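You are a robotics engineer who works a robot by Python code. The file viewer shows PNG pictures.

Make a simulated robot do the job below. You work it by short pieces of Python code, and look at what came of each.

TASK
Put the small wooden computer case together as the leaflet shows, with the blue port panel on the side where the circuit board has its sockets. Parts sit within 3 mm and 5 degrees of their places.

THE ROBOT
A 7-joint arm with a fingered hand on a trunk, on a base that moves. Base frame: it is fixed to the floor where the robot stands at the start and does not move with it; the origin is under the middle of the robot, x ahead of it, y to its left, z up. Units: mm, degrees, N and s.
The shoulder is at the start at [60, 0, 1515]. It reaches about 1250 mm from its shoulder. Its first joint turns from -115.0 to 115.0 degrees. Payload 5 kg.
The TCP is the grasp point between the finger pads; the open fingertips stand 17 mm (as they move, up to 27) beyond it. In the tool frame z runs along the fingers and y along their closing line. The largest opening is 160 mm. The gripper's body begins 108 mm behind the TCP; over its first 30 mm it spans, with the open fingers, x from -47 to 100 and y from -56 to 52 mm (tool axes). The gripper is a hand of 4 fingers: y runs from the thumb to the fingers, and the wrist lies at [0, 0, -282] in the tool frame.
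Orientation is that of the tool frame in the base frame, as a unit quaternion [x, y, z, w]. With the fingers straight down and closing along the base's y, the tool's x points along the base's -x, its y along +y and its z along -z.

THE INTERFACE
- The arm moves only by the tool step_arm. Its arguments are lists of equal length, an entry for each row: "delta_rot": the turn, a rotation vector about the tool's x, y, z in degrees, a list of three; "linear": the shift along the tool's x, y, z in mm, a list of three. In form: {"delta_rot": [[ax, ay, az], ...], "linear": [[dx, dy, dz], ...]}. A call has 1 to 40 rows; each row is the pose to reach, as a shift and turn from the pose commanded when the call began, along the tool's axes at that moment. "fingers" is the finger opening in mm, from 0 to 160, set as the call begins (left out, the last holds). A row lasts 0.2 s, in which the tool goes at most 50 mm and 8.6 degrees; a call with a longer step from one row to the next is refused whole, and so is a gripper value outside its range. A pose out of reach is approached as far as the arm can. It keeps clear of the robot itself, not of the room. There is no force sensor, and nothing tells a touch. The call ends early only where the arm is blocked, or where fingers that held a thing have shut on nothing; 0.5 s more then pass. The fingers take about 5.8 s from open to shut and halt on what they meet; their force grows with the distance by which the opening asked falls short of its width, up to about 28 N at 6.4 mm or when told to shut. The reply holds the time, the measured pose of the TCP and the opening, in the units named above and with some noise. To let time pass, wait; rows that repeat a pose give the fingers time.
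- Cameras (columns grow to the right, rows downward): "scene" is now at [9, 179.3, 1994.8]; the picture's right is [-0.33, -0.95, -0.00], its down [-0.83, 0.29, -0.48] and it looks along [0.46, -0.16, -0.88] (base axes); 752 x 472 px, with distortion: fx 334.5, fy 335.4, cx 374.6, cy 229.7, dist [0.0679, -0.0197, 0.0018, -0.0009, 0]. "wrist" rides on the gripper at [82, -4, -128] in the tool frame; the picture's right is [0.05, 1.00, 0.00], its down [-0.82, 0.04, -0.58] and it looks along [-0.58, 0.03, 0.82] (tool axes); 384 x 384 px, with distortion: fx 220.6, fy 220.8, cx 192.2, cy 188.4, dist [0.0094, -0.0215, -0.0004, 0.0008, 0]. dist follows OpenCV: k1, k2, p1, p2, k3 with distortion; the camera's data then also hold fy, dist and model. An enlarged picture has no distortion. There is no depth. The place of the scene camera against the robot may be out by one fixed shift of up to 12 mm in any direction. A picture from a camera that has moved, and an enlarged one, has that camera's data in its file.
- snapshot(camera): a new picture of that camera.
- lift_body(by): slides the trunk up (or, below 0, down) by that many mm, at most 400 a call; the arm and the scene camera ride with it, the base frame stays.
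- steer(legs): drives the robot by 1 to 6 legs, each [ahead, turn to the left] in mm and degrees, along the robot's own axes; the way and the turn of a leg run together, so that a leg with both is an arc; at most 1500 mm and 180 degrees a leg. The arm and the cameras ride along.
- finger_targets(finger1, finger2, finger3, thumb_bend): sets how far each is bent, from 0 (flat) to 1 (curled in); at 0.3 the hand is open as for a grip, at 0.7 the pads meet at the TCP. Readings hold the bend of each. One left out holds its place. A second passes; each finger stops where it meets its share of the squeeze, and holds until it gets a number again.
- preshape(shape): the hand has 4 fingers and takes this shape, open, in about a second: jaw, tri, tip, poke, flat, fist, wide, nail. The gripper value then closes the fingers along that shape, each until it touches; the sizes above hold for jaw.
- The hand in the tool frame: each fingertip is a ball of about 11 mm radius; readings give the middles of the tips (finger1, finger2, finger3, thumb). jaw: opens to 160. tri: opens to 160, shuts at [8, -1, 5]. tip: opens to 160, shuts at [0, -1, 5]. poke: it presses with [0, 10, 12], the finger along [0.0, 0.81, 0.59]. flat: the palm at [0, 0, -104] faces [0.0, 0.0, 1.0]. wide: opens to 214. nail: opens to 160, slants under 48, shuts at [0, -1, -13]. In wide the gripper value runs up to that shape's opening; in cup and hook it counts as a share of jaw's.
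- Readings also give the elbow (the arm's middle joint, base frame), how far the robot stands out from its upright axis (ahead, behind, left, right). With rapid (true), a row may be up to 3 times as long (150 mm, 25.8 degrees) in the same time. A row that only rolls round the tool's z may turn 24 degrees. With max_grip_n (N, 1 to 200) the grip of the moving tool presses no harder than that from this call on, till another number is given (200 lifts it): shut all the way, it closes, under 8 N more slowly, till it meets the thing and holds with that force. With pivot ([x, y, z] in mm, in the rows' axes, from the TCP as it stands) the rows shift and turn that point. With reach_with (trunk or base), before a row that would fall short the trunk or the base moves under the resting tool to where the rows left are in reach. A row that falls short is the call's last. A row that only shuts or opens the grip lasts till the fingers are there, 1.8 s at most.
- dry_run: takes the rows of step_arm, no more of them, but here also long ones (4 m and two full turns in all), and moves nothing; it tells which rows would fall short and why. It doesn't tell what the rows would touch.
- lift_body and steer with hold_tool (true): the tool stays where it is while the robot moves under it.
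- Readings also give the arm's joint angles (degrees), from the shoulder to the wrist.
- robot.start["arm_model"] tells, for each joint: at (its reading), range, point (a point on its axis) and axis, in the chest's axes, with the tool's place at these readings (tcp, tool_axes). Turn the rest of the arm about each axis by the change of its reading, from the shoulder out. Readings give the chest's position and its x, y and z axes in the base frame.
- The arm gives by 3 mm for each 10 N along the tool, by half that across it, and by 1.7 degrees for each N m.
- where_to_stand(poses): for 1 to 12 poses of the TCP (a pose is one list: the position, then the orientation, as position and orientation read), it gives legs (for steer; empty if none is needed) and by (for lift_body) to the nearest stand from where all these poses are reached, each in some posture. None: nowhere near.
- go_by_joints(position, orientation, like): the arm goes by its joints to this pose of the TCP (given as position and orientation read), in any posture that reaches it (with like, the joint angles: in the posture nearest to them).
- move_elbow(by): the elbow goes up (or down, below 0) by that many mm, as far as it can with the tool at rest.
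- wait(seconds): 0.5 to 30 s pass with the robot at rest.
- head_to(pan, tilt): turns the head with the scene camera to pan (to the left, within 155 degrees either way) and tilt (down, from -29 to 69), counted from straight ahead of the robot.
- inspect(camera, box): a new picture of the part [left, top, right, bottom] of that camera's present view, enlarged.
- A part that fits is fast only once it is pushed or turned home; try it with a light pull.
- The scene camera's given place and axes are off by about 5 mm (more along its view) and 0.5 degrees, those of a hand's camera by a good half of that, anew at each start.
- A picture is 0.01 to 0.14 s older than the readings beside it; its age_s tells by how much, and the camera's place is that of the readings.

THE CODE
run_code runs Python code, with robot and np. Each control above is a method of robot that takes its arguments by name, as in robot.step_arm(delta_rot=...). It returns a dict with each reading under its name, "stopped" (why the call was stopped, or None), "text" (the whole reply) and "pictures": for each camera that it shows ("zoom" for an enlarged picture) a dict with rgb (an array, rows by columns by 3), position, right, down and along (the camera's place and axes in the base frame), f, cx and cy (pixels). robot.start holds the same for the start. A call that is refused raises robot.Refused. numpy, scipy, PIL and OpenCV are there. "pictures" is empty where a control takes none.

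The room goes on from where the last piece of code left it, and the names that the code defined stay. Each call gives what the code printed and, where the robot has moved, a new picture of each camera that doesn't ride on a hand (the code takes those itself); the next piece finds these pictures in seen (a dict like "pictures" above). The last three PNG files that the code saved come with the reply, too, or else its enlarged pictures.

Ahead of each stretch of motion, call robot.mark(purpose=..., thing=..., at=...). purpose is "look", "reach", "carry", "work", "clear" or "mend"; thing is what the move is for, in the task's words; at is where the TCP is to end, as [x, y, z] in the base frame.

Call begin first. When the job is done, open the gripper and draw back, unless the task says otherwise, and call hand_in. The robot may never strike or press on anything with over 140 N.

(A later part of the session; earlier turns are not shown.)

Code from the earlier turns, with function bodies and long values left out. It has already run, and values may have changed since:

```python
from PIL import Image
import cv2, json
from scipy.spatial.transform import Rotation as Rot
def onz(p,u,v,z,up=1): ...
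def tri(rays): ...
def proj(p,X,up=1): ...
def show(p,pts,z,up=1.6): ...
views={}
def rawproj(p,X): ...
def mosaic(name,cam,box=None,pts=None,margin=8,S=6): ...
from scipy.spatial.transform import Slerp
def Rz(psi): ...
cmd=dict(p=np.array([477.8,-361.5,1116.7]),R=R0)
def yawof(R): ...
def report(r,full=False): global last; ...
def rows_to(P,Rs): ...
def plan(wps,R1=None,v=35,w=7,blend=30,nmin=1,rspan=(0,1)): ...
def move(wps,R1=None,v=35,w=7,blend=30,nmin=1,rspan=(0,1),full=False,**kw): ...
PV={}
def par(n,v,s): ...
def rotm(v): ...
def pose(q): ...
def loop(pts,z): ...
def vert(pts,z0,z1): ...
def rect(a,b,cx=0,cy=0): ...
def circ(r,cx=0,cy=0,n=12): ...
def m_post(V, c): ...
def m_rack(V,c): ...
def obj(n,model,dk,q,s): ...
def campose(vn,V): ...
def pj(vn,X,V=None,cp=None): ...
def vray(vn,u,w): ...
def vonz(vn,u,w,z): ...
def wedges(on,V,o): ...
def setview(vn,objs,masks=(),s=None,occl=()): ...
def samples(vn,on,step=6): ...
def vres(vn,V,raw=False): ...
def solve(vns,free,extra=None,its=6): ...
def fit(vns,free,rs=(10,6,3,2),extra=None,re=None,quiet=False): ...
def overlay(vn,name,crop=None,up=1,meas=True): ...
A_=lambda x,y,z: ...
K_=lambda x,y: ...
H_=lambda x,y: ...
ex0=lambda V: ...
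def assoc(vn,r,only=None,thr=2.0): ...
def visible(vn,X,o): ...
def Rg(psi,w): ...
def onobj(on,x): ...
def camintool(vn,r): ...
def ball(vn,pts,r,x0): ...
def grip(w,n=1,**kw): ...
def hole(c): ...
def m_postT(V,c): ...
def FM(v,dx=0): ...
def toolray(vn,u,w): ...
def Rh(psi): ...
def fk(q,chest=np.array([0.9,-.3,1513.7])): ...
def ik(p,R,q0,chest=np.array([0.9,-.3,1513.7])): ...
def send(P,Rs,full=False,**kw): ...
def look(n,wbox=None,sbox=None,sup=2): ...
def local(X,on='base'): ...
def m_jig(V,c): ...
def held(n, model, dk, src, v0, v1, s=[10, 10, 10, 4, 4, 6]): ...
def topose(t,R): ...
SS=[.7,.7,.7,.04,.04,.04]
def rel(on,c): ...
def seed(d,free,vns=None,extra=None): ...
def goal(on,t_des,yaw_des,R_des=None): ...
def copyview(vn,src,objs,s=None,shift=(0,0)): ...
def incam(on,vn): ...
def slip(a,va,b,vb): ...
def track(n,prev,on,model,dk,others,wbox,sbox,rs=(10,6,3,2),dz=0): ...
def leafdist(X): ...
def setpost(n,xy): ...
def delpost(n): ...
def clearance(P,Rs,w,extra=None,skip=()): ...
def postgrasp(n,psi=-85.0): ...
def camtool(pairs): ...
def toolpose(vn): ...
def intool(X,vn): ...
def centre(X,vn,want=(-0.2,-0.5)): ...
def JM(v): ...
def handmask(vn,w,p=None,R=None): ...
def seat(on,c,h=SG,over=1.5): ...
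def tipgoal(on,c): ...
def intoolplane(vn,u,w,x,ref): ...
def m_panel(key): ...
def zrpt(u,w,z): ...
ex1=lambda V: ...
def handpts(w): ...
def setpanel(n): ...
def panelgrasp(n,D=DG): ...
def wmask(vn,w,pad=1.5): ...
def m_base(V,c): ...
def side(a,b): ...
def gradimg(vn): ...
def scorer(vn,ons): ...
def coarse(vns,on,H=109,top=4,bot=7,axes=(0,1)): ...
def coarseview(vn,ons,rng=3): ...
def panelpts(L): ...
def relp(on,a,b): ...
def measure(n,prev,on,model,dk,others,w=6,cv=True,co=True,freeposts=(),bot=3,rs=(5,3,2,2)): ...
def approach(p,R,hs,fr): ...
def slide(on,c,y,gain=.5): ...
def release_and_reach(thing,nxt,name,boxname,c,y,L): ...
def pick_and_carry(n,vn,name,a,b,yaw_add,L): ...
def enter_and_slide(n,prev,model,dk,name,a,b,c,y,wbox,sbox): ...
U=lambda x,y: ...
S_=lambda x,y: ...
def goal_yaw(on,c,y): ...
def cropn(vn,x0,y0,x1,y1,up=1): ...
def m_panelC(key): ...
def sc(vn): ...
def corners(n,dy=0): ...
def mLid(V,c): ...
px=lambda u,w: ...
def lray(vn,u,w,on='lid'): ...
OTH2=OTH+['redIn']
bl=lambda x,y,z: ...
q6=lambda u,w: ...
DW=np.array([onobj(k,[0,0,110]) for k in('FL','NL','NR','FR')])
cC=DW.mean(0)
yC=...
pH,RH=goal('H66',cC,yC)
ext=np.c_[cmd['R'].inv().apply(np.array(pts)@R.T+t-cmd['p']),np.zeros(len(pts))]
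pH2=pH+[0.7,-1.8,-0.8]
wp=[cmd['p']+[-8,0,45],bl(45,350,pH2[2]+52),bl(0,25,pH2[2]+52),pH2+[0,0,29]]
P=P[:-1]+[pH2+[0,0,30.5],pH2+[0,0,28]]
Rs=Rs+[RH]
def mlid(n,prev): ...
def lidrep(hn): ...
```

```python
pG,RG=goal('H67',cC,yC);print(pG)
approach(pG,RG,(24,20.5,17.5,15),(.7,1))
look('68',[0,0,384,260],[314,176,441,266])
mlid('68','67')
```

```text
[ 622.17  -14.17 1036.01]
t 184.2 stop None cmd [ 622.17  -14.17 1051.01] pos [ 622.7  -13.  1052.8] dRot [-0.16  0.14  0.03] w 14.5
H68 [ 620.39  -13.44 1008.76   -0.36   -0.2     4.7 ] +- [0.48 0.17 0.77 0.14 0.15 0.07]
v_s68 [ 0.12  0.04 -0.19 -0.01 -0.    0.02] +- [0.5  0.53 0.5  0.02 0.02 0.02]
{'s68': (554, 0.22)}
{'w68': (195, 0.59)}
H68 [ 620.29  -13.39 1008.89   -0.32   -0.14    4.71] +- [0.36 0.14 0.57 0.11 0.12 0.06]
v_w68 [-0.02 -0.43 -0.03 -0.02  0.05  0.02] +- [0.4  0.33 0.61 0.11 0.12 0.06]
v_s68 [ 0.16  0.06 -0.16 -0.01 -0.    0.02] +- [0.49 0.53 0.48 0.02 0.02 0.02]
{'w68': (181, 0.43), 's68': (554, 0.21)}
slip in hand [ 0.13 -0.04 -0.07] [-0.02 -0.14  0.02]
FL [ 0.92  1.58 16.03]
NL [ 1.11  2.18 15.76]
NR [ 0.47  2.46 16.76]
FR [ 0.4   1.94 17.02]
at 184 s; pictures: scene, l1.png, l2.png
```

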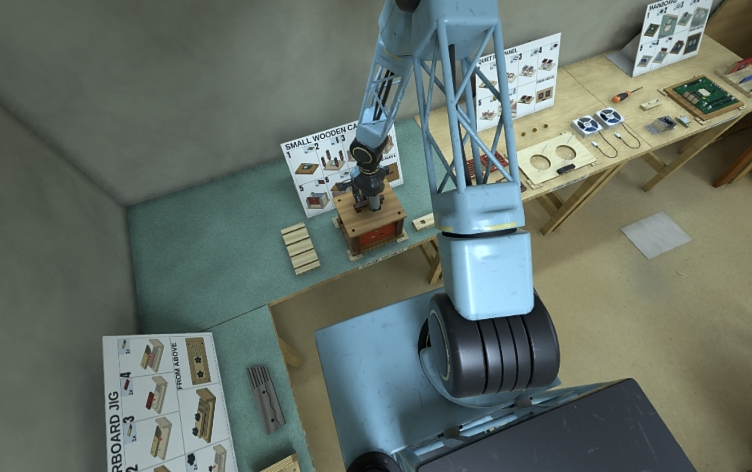

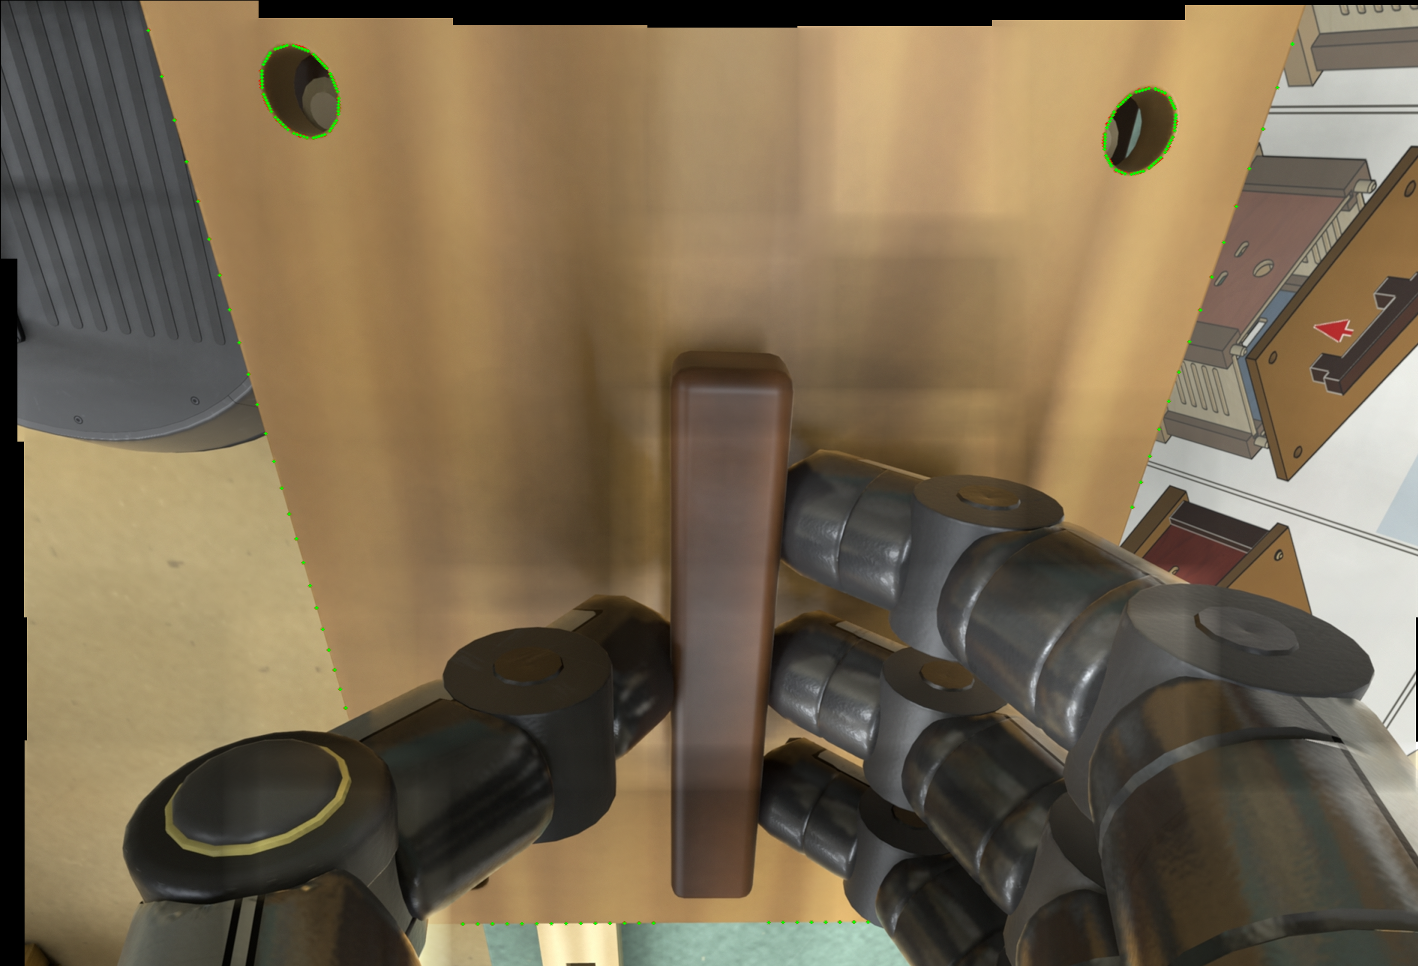

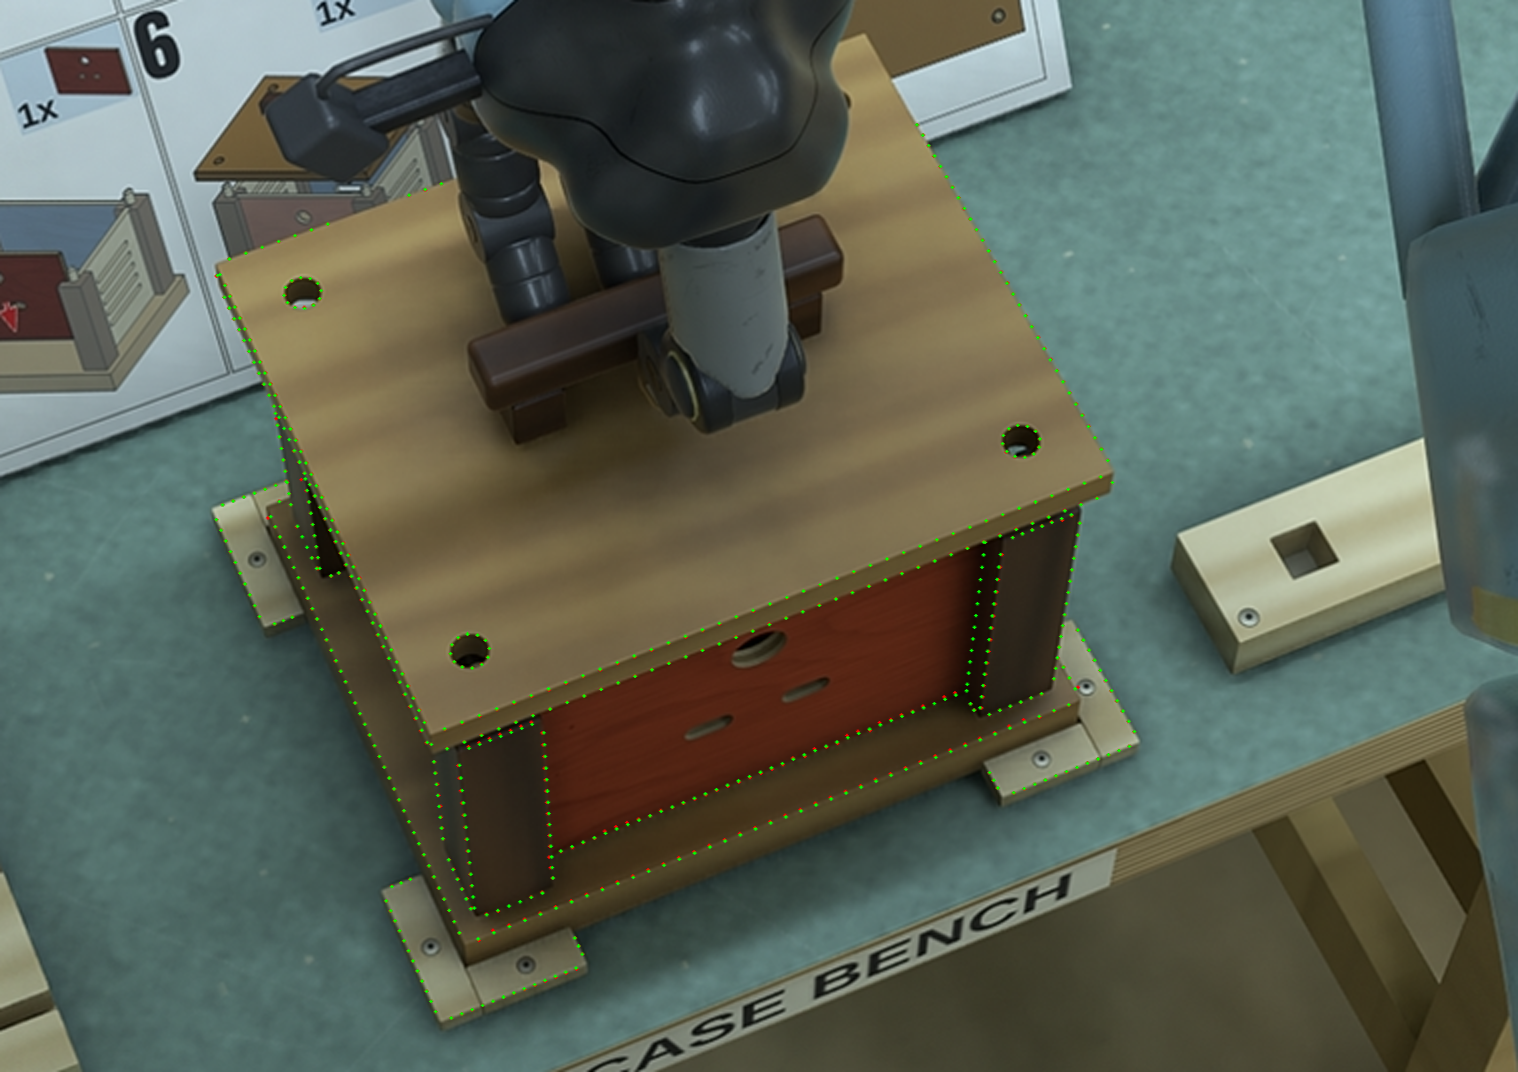

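```python
pG,RG=goal('H68',cC,yC);pG[:2]=cmd['p'][:2]+(pG-cmd['p'])[:2]*.72;RG=Slerp([0,1],Rot.concatenate([cmd['R'],RG]))(.6);print(pG)
robot.mark(purpose='work',thing='lid',at=pG.tolist())
approach(pG,RG,(15.8,14,12,9.5),(1,))
look('69',[0,0,384,260],[314,176,441,266])
mlid('69','68')
```

```text
[ 621.86  -15.85 1034.61]
t 185.5 stop None cmd [ 621.86  -15.85 1044.11] pos [ 622.4  -14.9 1044.2] dRot [-0.43 -0.03 -0.27] w 14.5
H69 [ 619.84  -15.23 1000.12   -0.32   -0.27    4.77] +- [0.48 0.17 0.78 0.15 0.15 0.07]
v_s69 [ 0.2   0.04 -0.14 -0.01  0.    0.02] +- [0.51 0.53 0.5  0.02 0.02 0.02]
{'s69': (545, 0.22)}
{'w69': (195, 0.51)}
H69 [ 619.76  -15.21 1000.16   -0.21   -0.15    4.79] +- [0.36 0.14 0.58 0.11 0.12 0.06]
v_w69 [-0.48  0.97 -0.05  0.01 -0.03  0.02] +- [0.4  0.34 0.62 0.11 0.13 0.06]
v_s69 [ 0.31 -0.03 -0.16 -0.    0.    0.02] +- [0.5  0.53 0.48 0.02 0.02 0.02]
{'w69': (192, 0.49), 's69': (547, 0.22)}
slip in hand [-0.09  0.05  0.04] [0.   0.04 0.02]
FL [ 0.11 -0.08  7.48]
NL [0.3  0.33 7.18]
NR [-0.1   0.6   7.84]
FR [-0.17  0.27  8.13]
at 186 s; pictures: scene, l1.png, l2.png
```

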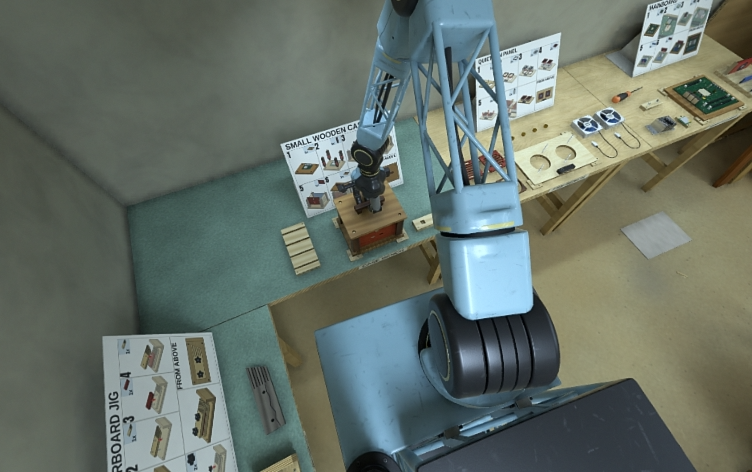

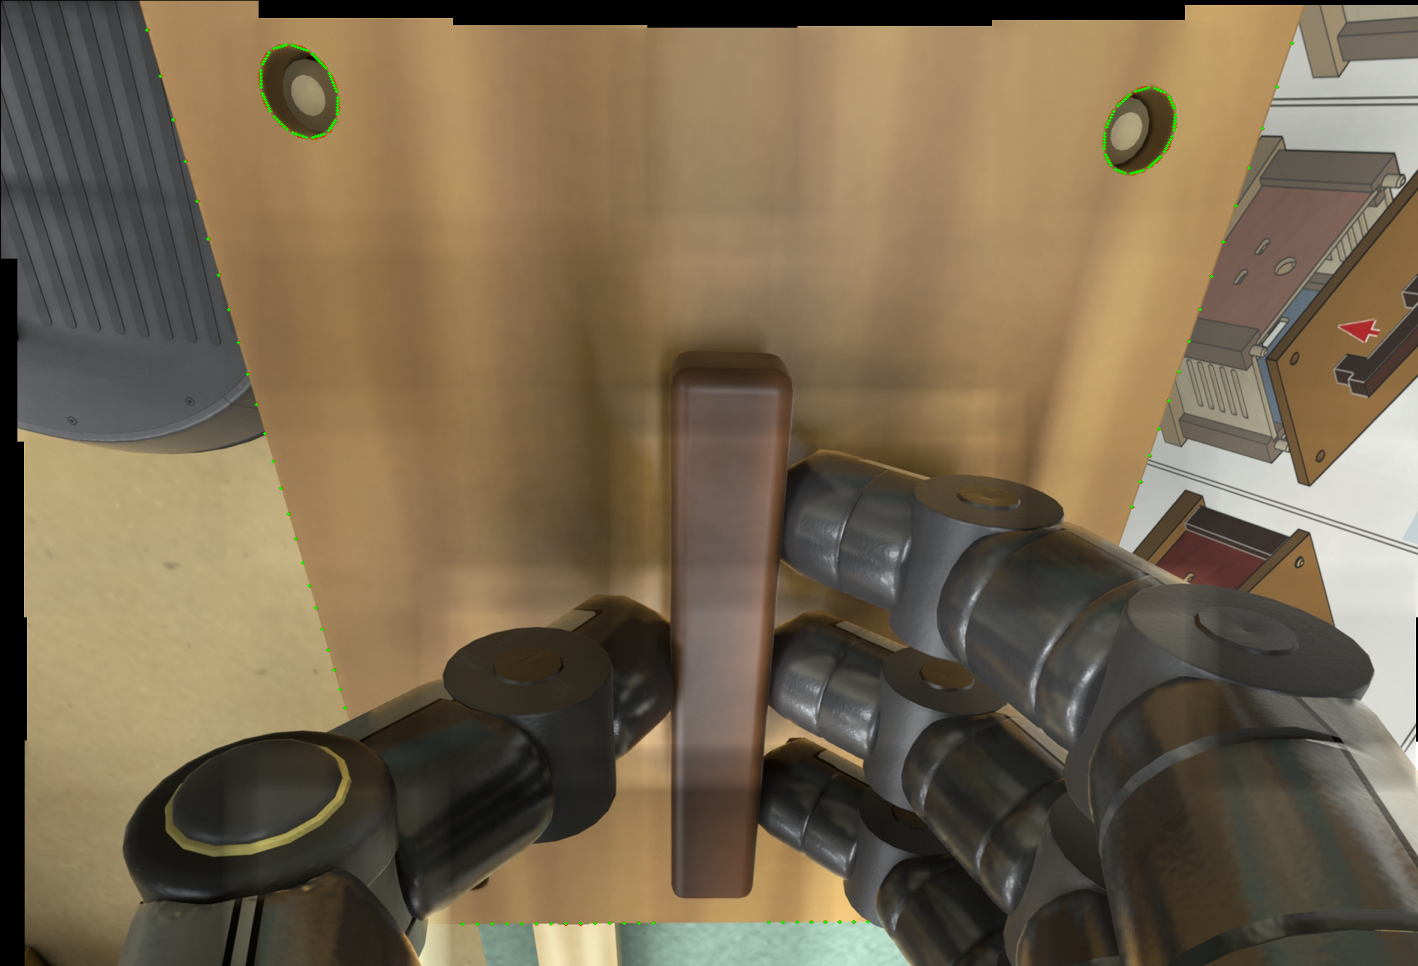

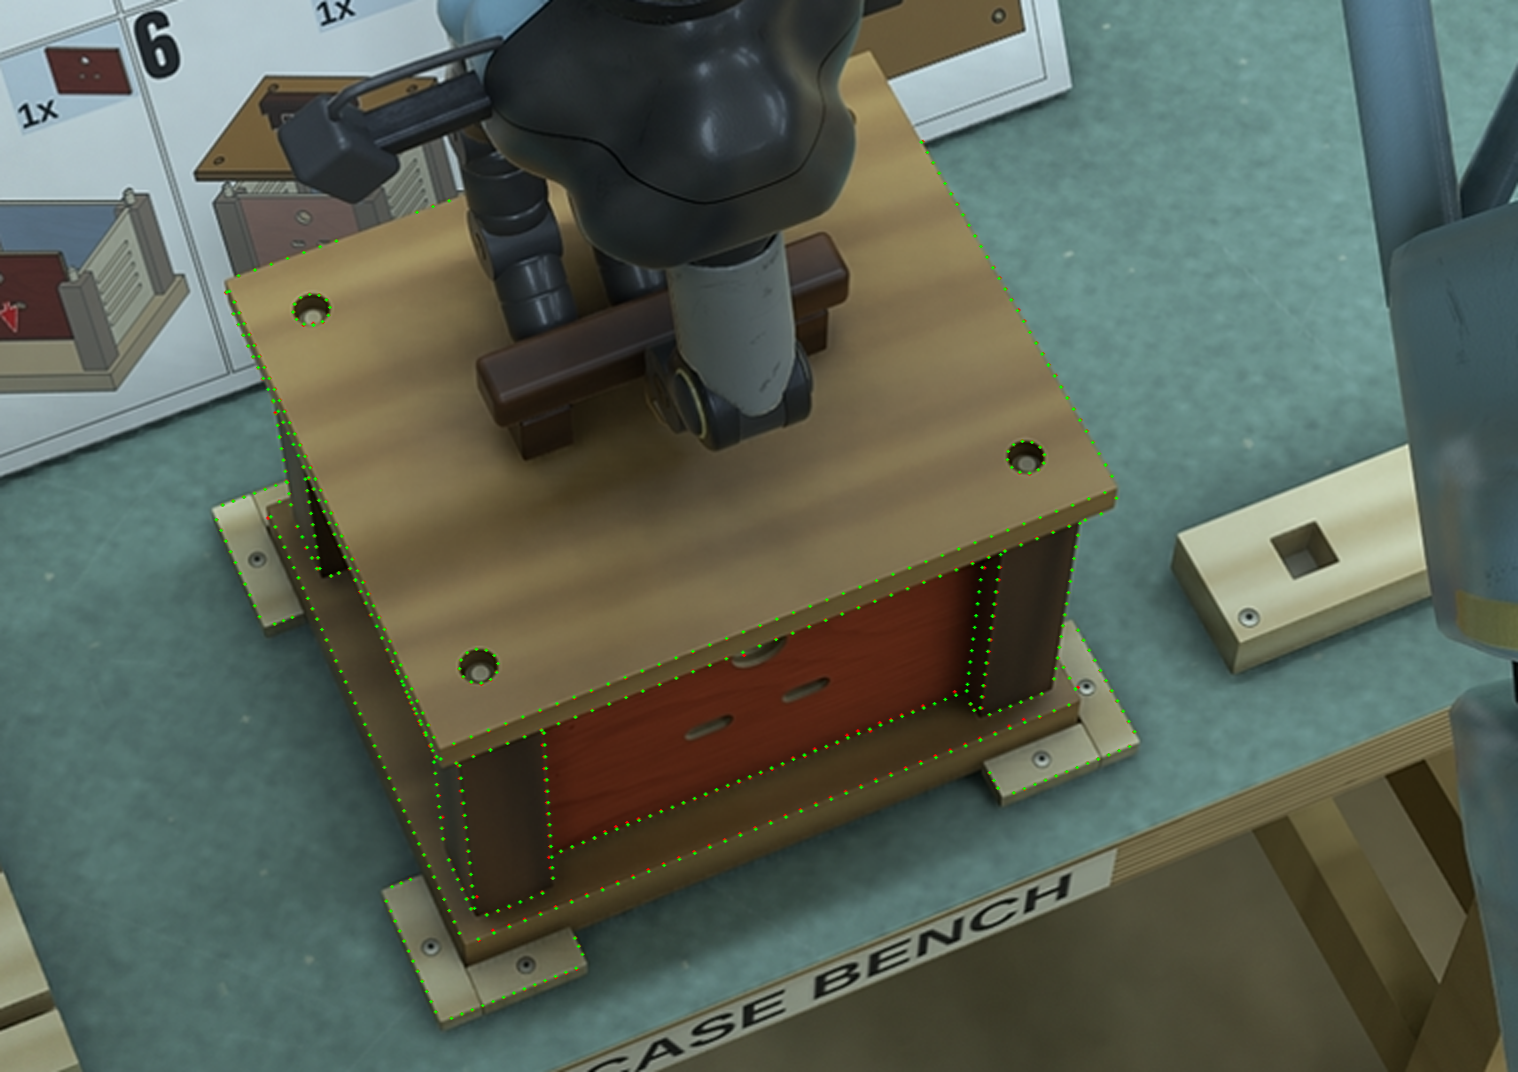

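```python
pG=cmd['p']+[0,-0.15,-7.66]
approach(pG,cmd['R'],(4.5,1,-1.5,-2.8),(1,))
look('70',[0,0,384,260],[314,176,441,266])
mlid('70','69')
```

```text
t 186.6 stop None cmd [ 621.86  -16.   1033.65] pos [ 621.6  -16.7 1035.5] dRot [-0.51  0.05 -0.27] w 14.5
H70 [619.36 -16.47 992.45  -0.05  -0.14   4.99] +- [0.53 0.19 0.87 0.16 0.17 0.08]
v_s70 [ 0.12  0.09 -0.02 -0.01  0.    0.01] +- [0.51 0.53 0.5  0.02 0.02 0.02]
{'s70': (546, 0.23)}
{'w70': (181, 0.89)}
H70 [618.83 -16.32 993.3    0.03  -0.02   5.02] +- [0.38 0.15 0.61 0.12 0.13 0.07]
v_w70 [ 0.46 -0.23 -0.33  0.08 -0.05 -0.07] +- [0.43 0.35 0.65 0.12 0.14 0.07]
v_s70 [ 0.09  0.11  0.11 -0.01  0.    0.02] +- [0.5  0.53 0.48 0.02 0.02 0.02]
{'w70': (154, 0.6), 's70': (543, 0.23)}
slip in hand [-0.07  0.23  0.32] [0.38 0.12 0.28]
FL [-1.25 -0.85  0.87]
NL [-1.07 -0.96  0.82]
NR [-0.77 -0.69  0.74]
FR [-0.84 -0.49  0.78]
at 187 s; pictures: scene, l1.png, l2.png
```

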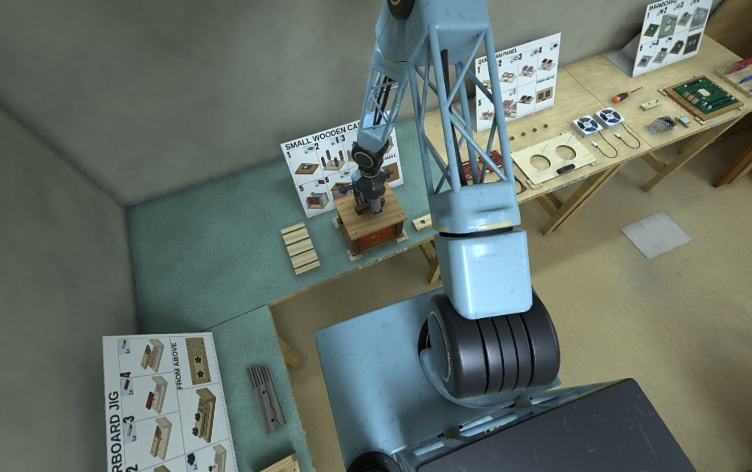

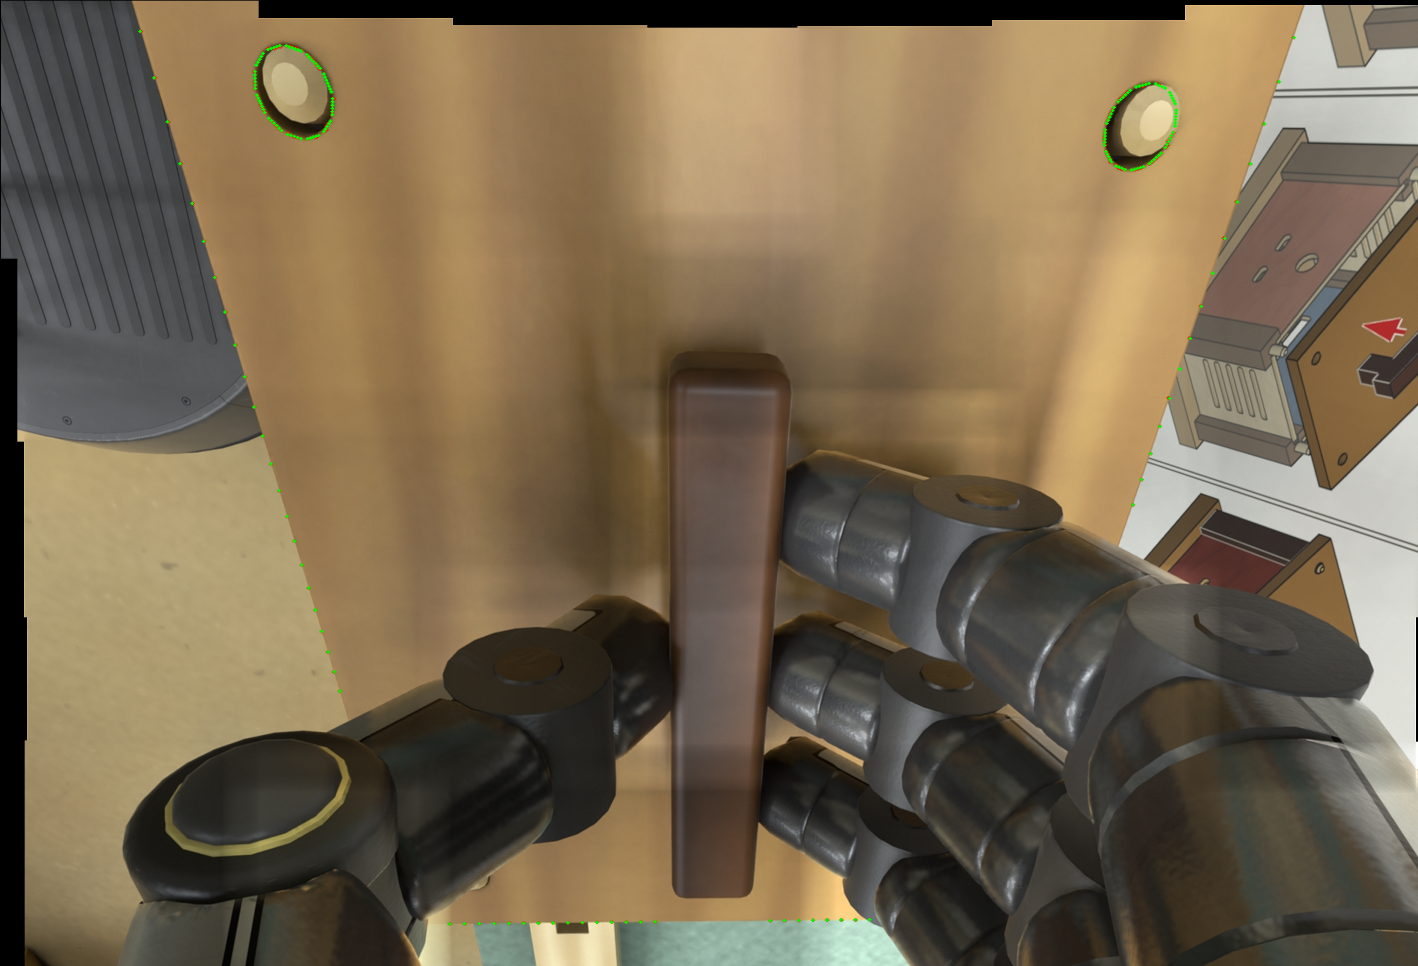

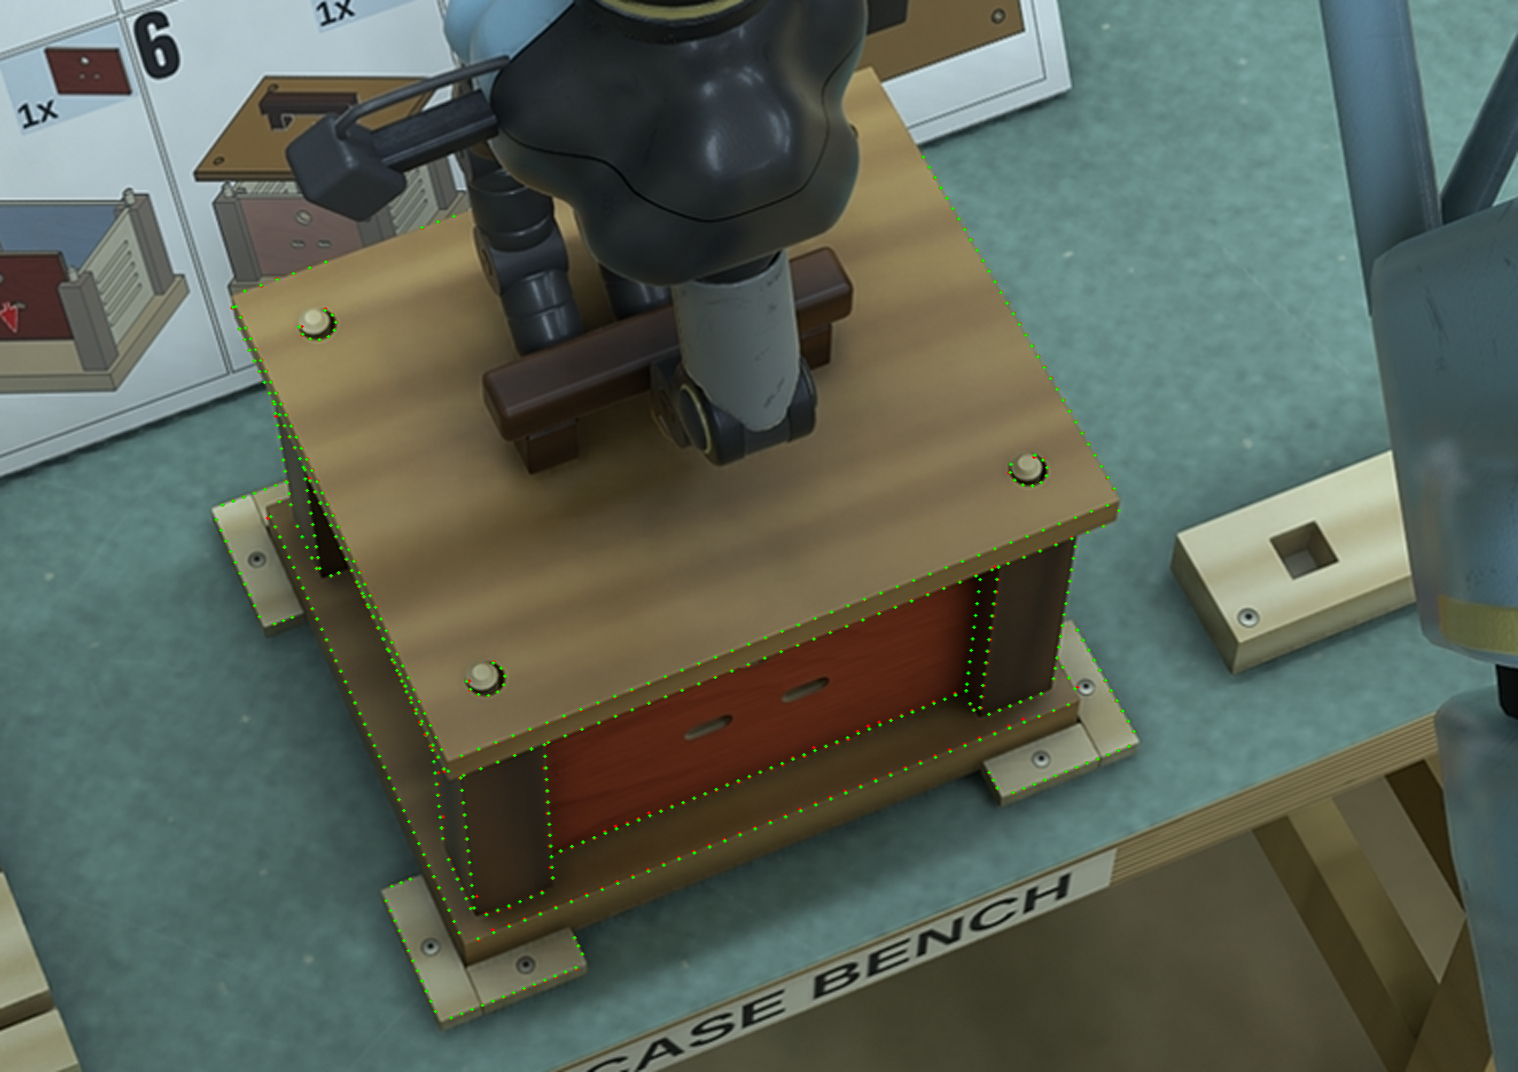

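```python
pE=cmd['p']+[0,0,160]
robot.mark(purpose='clear',thing='lid',at=pE.tolist())
grip(36)
move([pE],v=35,nmin=5,fingers=70,full=True)
look('71',[0,0,384,300],[314,176,441,266])
Image.fromarray(cv2.resize(views['w71']['rgb'],None,fx=.6,fy=.6,interpolation=cv2.INTER_AREA)).save('l1.png')
```

```text
t 188.2 stop None cmd [ 621.86  -16.   1033.65] pos [ 623.2  -16.7 1033.8] dRot [-0.35  0.05 -0.27] w 36.1
 tips [[29.3, 28.3, 5.5], [-0.3, 28.3, 6.1], [-29.7, 28.3, 6.2], [0.3, -32.1, 4.9]] bend [0.61, 0.61, 0.61, 0.61] 
 J [10.0, 56.1, 9.5, 115.6, -51.3, 9.8, 41.9] elbow [492.4, -71.1, 1762.0] chest [0.4, -0.3, 1516.1]
t 190.1 stop None cmd [ 621.86  -16.   1193.65] pos [ 621.6  -16.3 1194.9] dRot [-0.1  -0.02 -0.26] w 69.3
 tips [[29.9, 44.9, 5.7], [-0.2, 45.8, 6.0], [-29.6, 45.2, 5.6], [-0.2, -48.2, 3.6]] bend [0.53, 0.53, 0.53, 0.53] 
 J [25.1, 40.6, 27.9, 120.7, -42.4, 25.8, 31.5] elbow [388.7, -129.2, 1867.3] chest [0.5, -0.7, 1514.8]
at 190 s; pictures: scene, l2.png, l1.png
```

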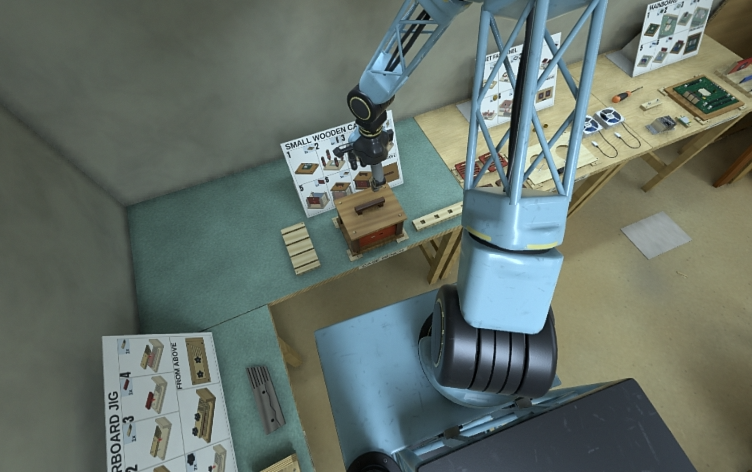

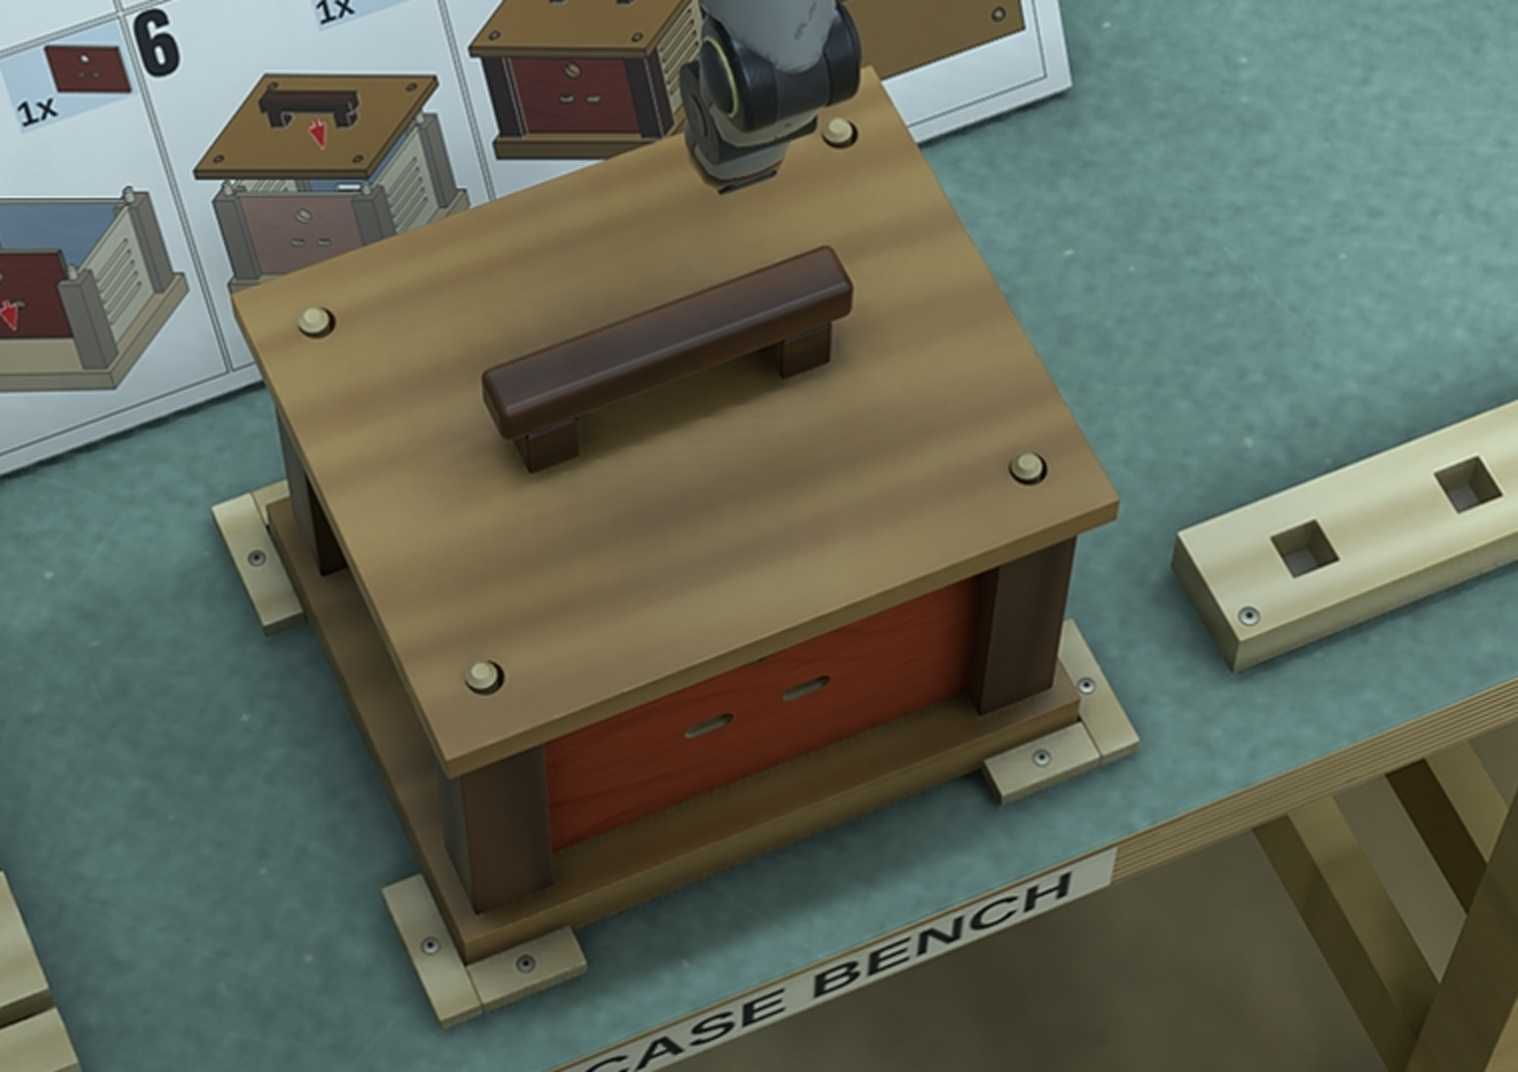

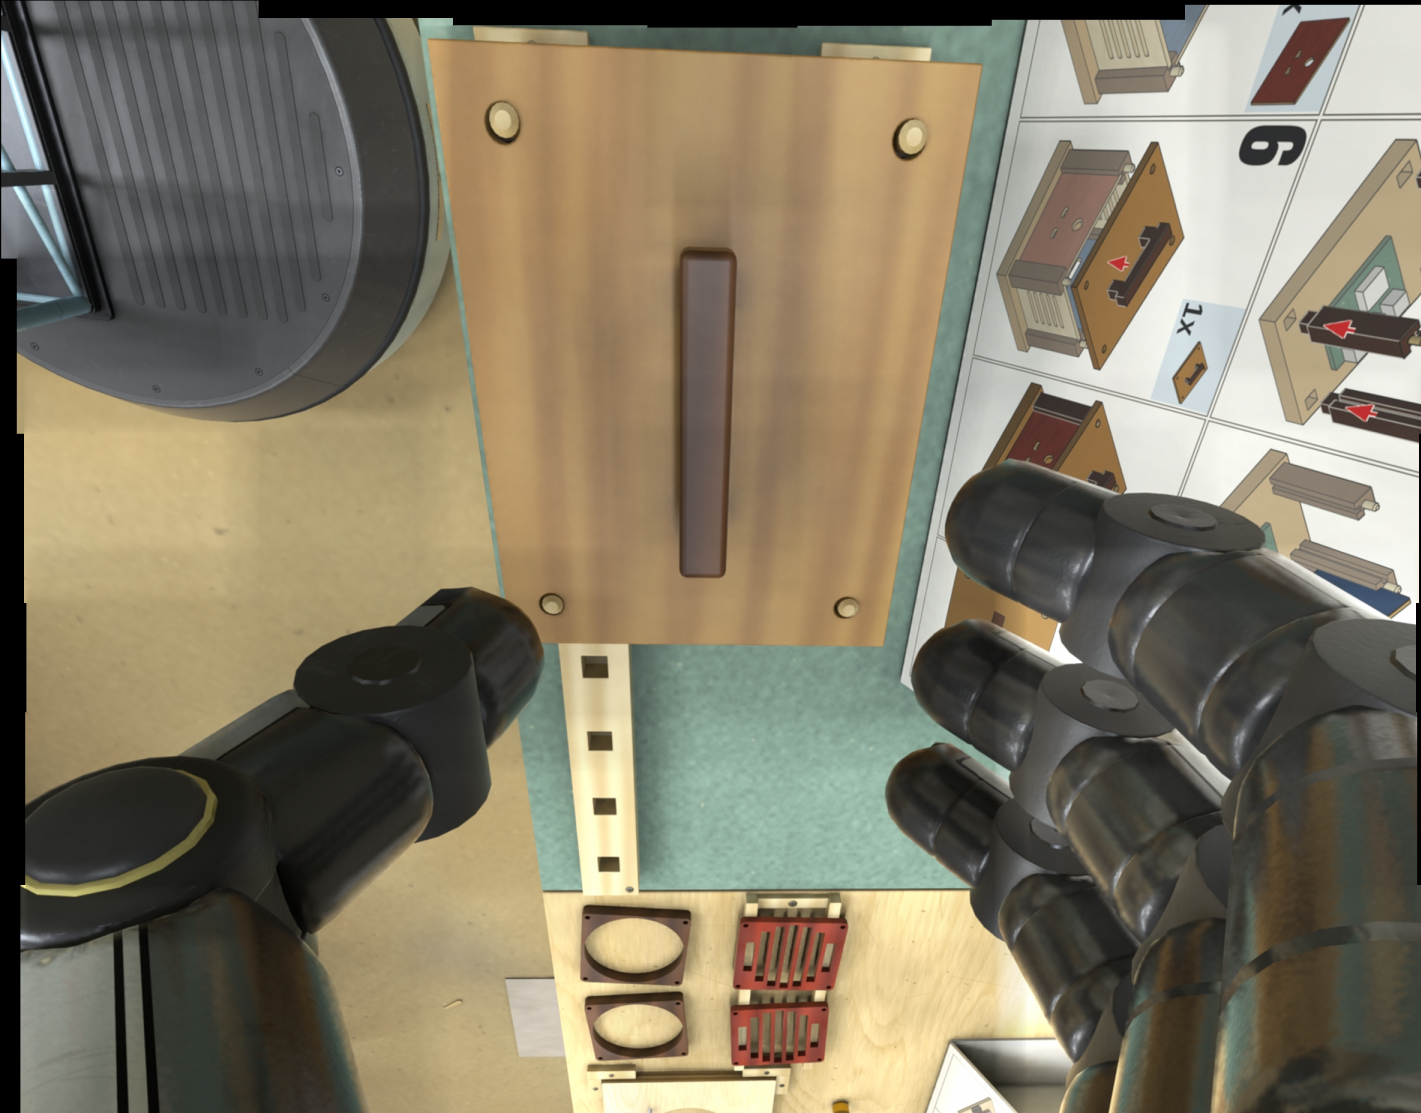

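```python
obj('lidIn',mLid,'dLid',PV['H70'],[5,5,5,2,2,2])
setview('w71',OTH2+['lidIn'],s=[1,1,1,.15,.15,.15]);wmask('w71',70,pad=4)
setview('s71',OTH2+['lidIn'],s=SS);handmask('s71',70)
for vn in('w71','s71'):
    m=views[vn]['mask'].astype(np.uint8)
    for d in DW:
        u,z=pj(vn,d+[0,0,13]);cv2.circle(m,tuple(int(x) for x in u[0]),int(11*views[vn]['f']/z[0]),0,-1)
    views[vn]['mask']=m>0
coarseview('w71',['lidIn']);fit(['w71'],['v_w71'],(8,5,3),quiet=True)
fit(['w71','s71'],['lidIn','v_w71','v_s71'],(4,3,2,2));lidrep('lidIn')
tb,RB=pose(PV['base'])
for k,ideal in dict(lidIn=[0,0,110],redIn=[-65,0,0],blueIn=[65,0,0],v1In=[0,-85,0],v2In=[0,85,0],FL=[65,85,0],NL=[-65,85,0],NR=[-65,-85,0],FR=[65,-85,0]).items():
    print(k,(PV[k][:3]-tb)@RB-ideal,'tilt',PV[k][3:5],'yaw',round((PV[k][5]-PV['base'][5]+45)%90-45,2))
overlay('s71','l2.png',None,2)
a=robot.start['pictures']['scene']['rgb'];b=robot.snapshot(camera='scene')['pictures']['scene']['rgb']
Image.fromarray(cv2.resize(np.vstack([a,b]),None,fx=1.6,fy=1.6,interpolation=cv2.INTER_CUBIC)).save('l3.png')
```

```text
{'w71': (218, 0.23)}
lidIn [618.81 -16.27 992.96  -0.05  -0.04   4.96] +- [0.16 0.11 0.27 0.09 0.11 0.04]
v_w71 [ 0.92  1.01  1.06 -0.05  0.02  0.03] +- [0.52 0.42 0.21 0.05 0.07 0.03]
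v_s71 [ 0.1  -0.01  0.26 -0.01 -0.02  0.01] +- [0.5  0.52 0.47 0.02 0.02 0.02]
{'w71': (219, 0.19), 's71': (542, 0.22)}
FL [-1.19 -0.87  0.41]
NL [-1.   -0.85  0.34]
NR [-0.88 -0.58  0.51]
FR [-0.94 -0.51  0.58]
lidIn [-1.04 -0.62  0.44] tilt [-0.05 -0.04] yaw 0.06
redIn [0.15 0.26 0.69] tilt [-0.02  0.02] yaw 0.06
blueIn [ 0.78  0.16 -0.3 ] tilt [0.02 0.25] yaw 0.1
v1In [-0.11  0.24 -0.47] tilt [-0. -0.] yaw -0.1
v2In [-0.38  0.5  -0.83] tilt [0.09 0.  ] yaw -0.56
FL [0.1  0.4  0.26] tilt [ 0.04 -0.02] yaw -0.15
NL [-0.4   0.63 -0.37] tilt [0.23 0.16] yaw -0.25
NR [-0.1  -0.07  0.24] tilt [0.02 0.01] yaw 0.12
FR [-0.   -0.03  0.13] tilt [ 0. -0.] yaw 0.05
at 190 s; pictures: l2.png, l3.png
```

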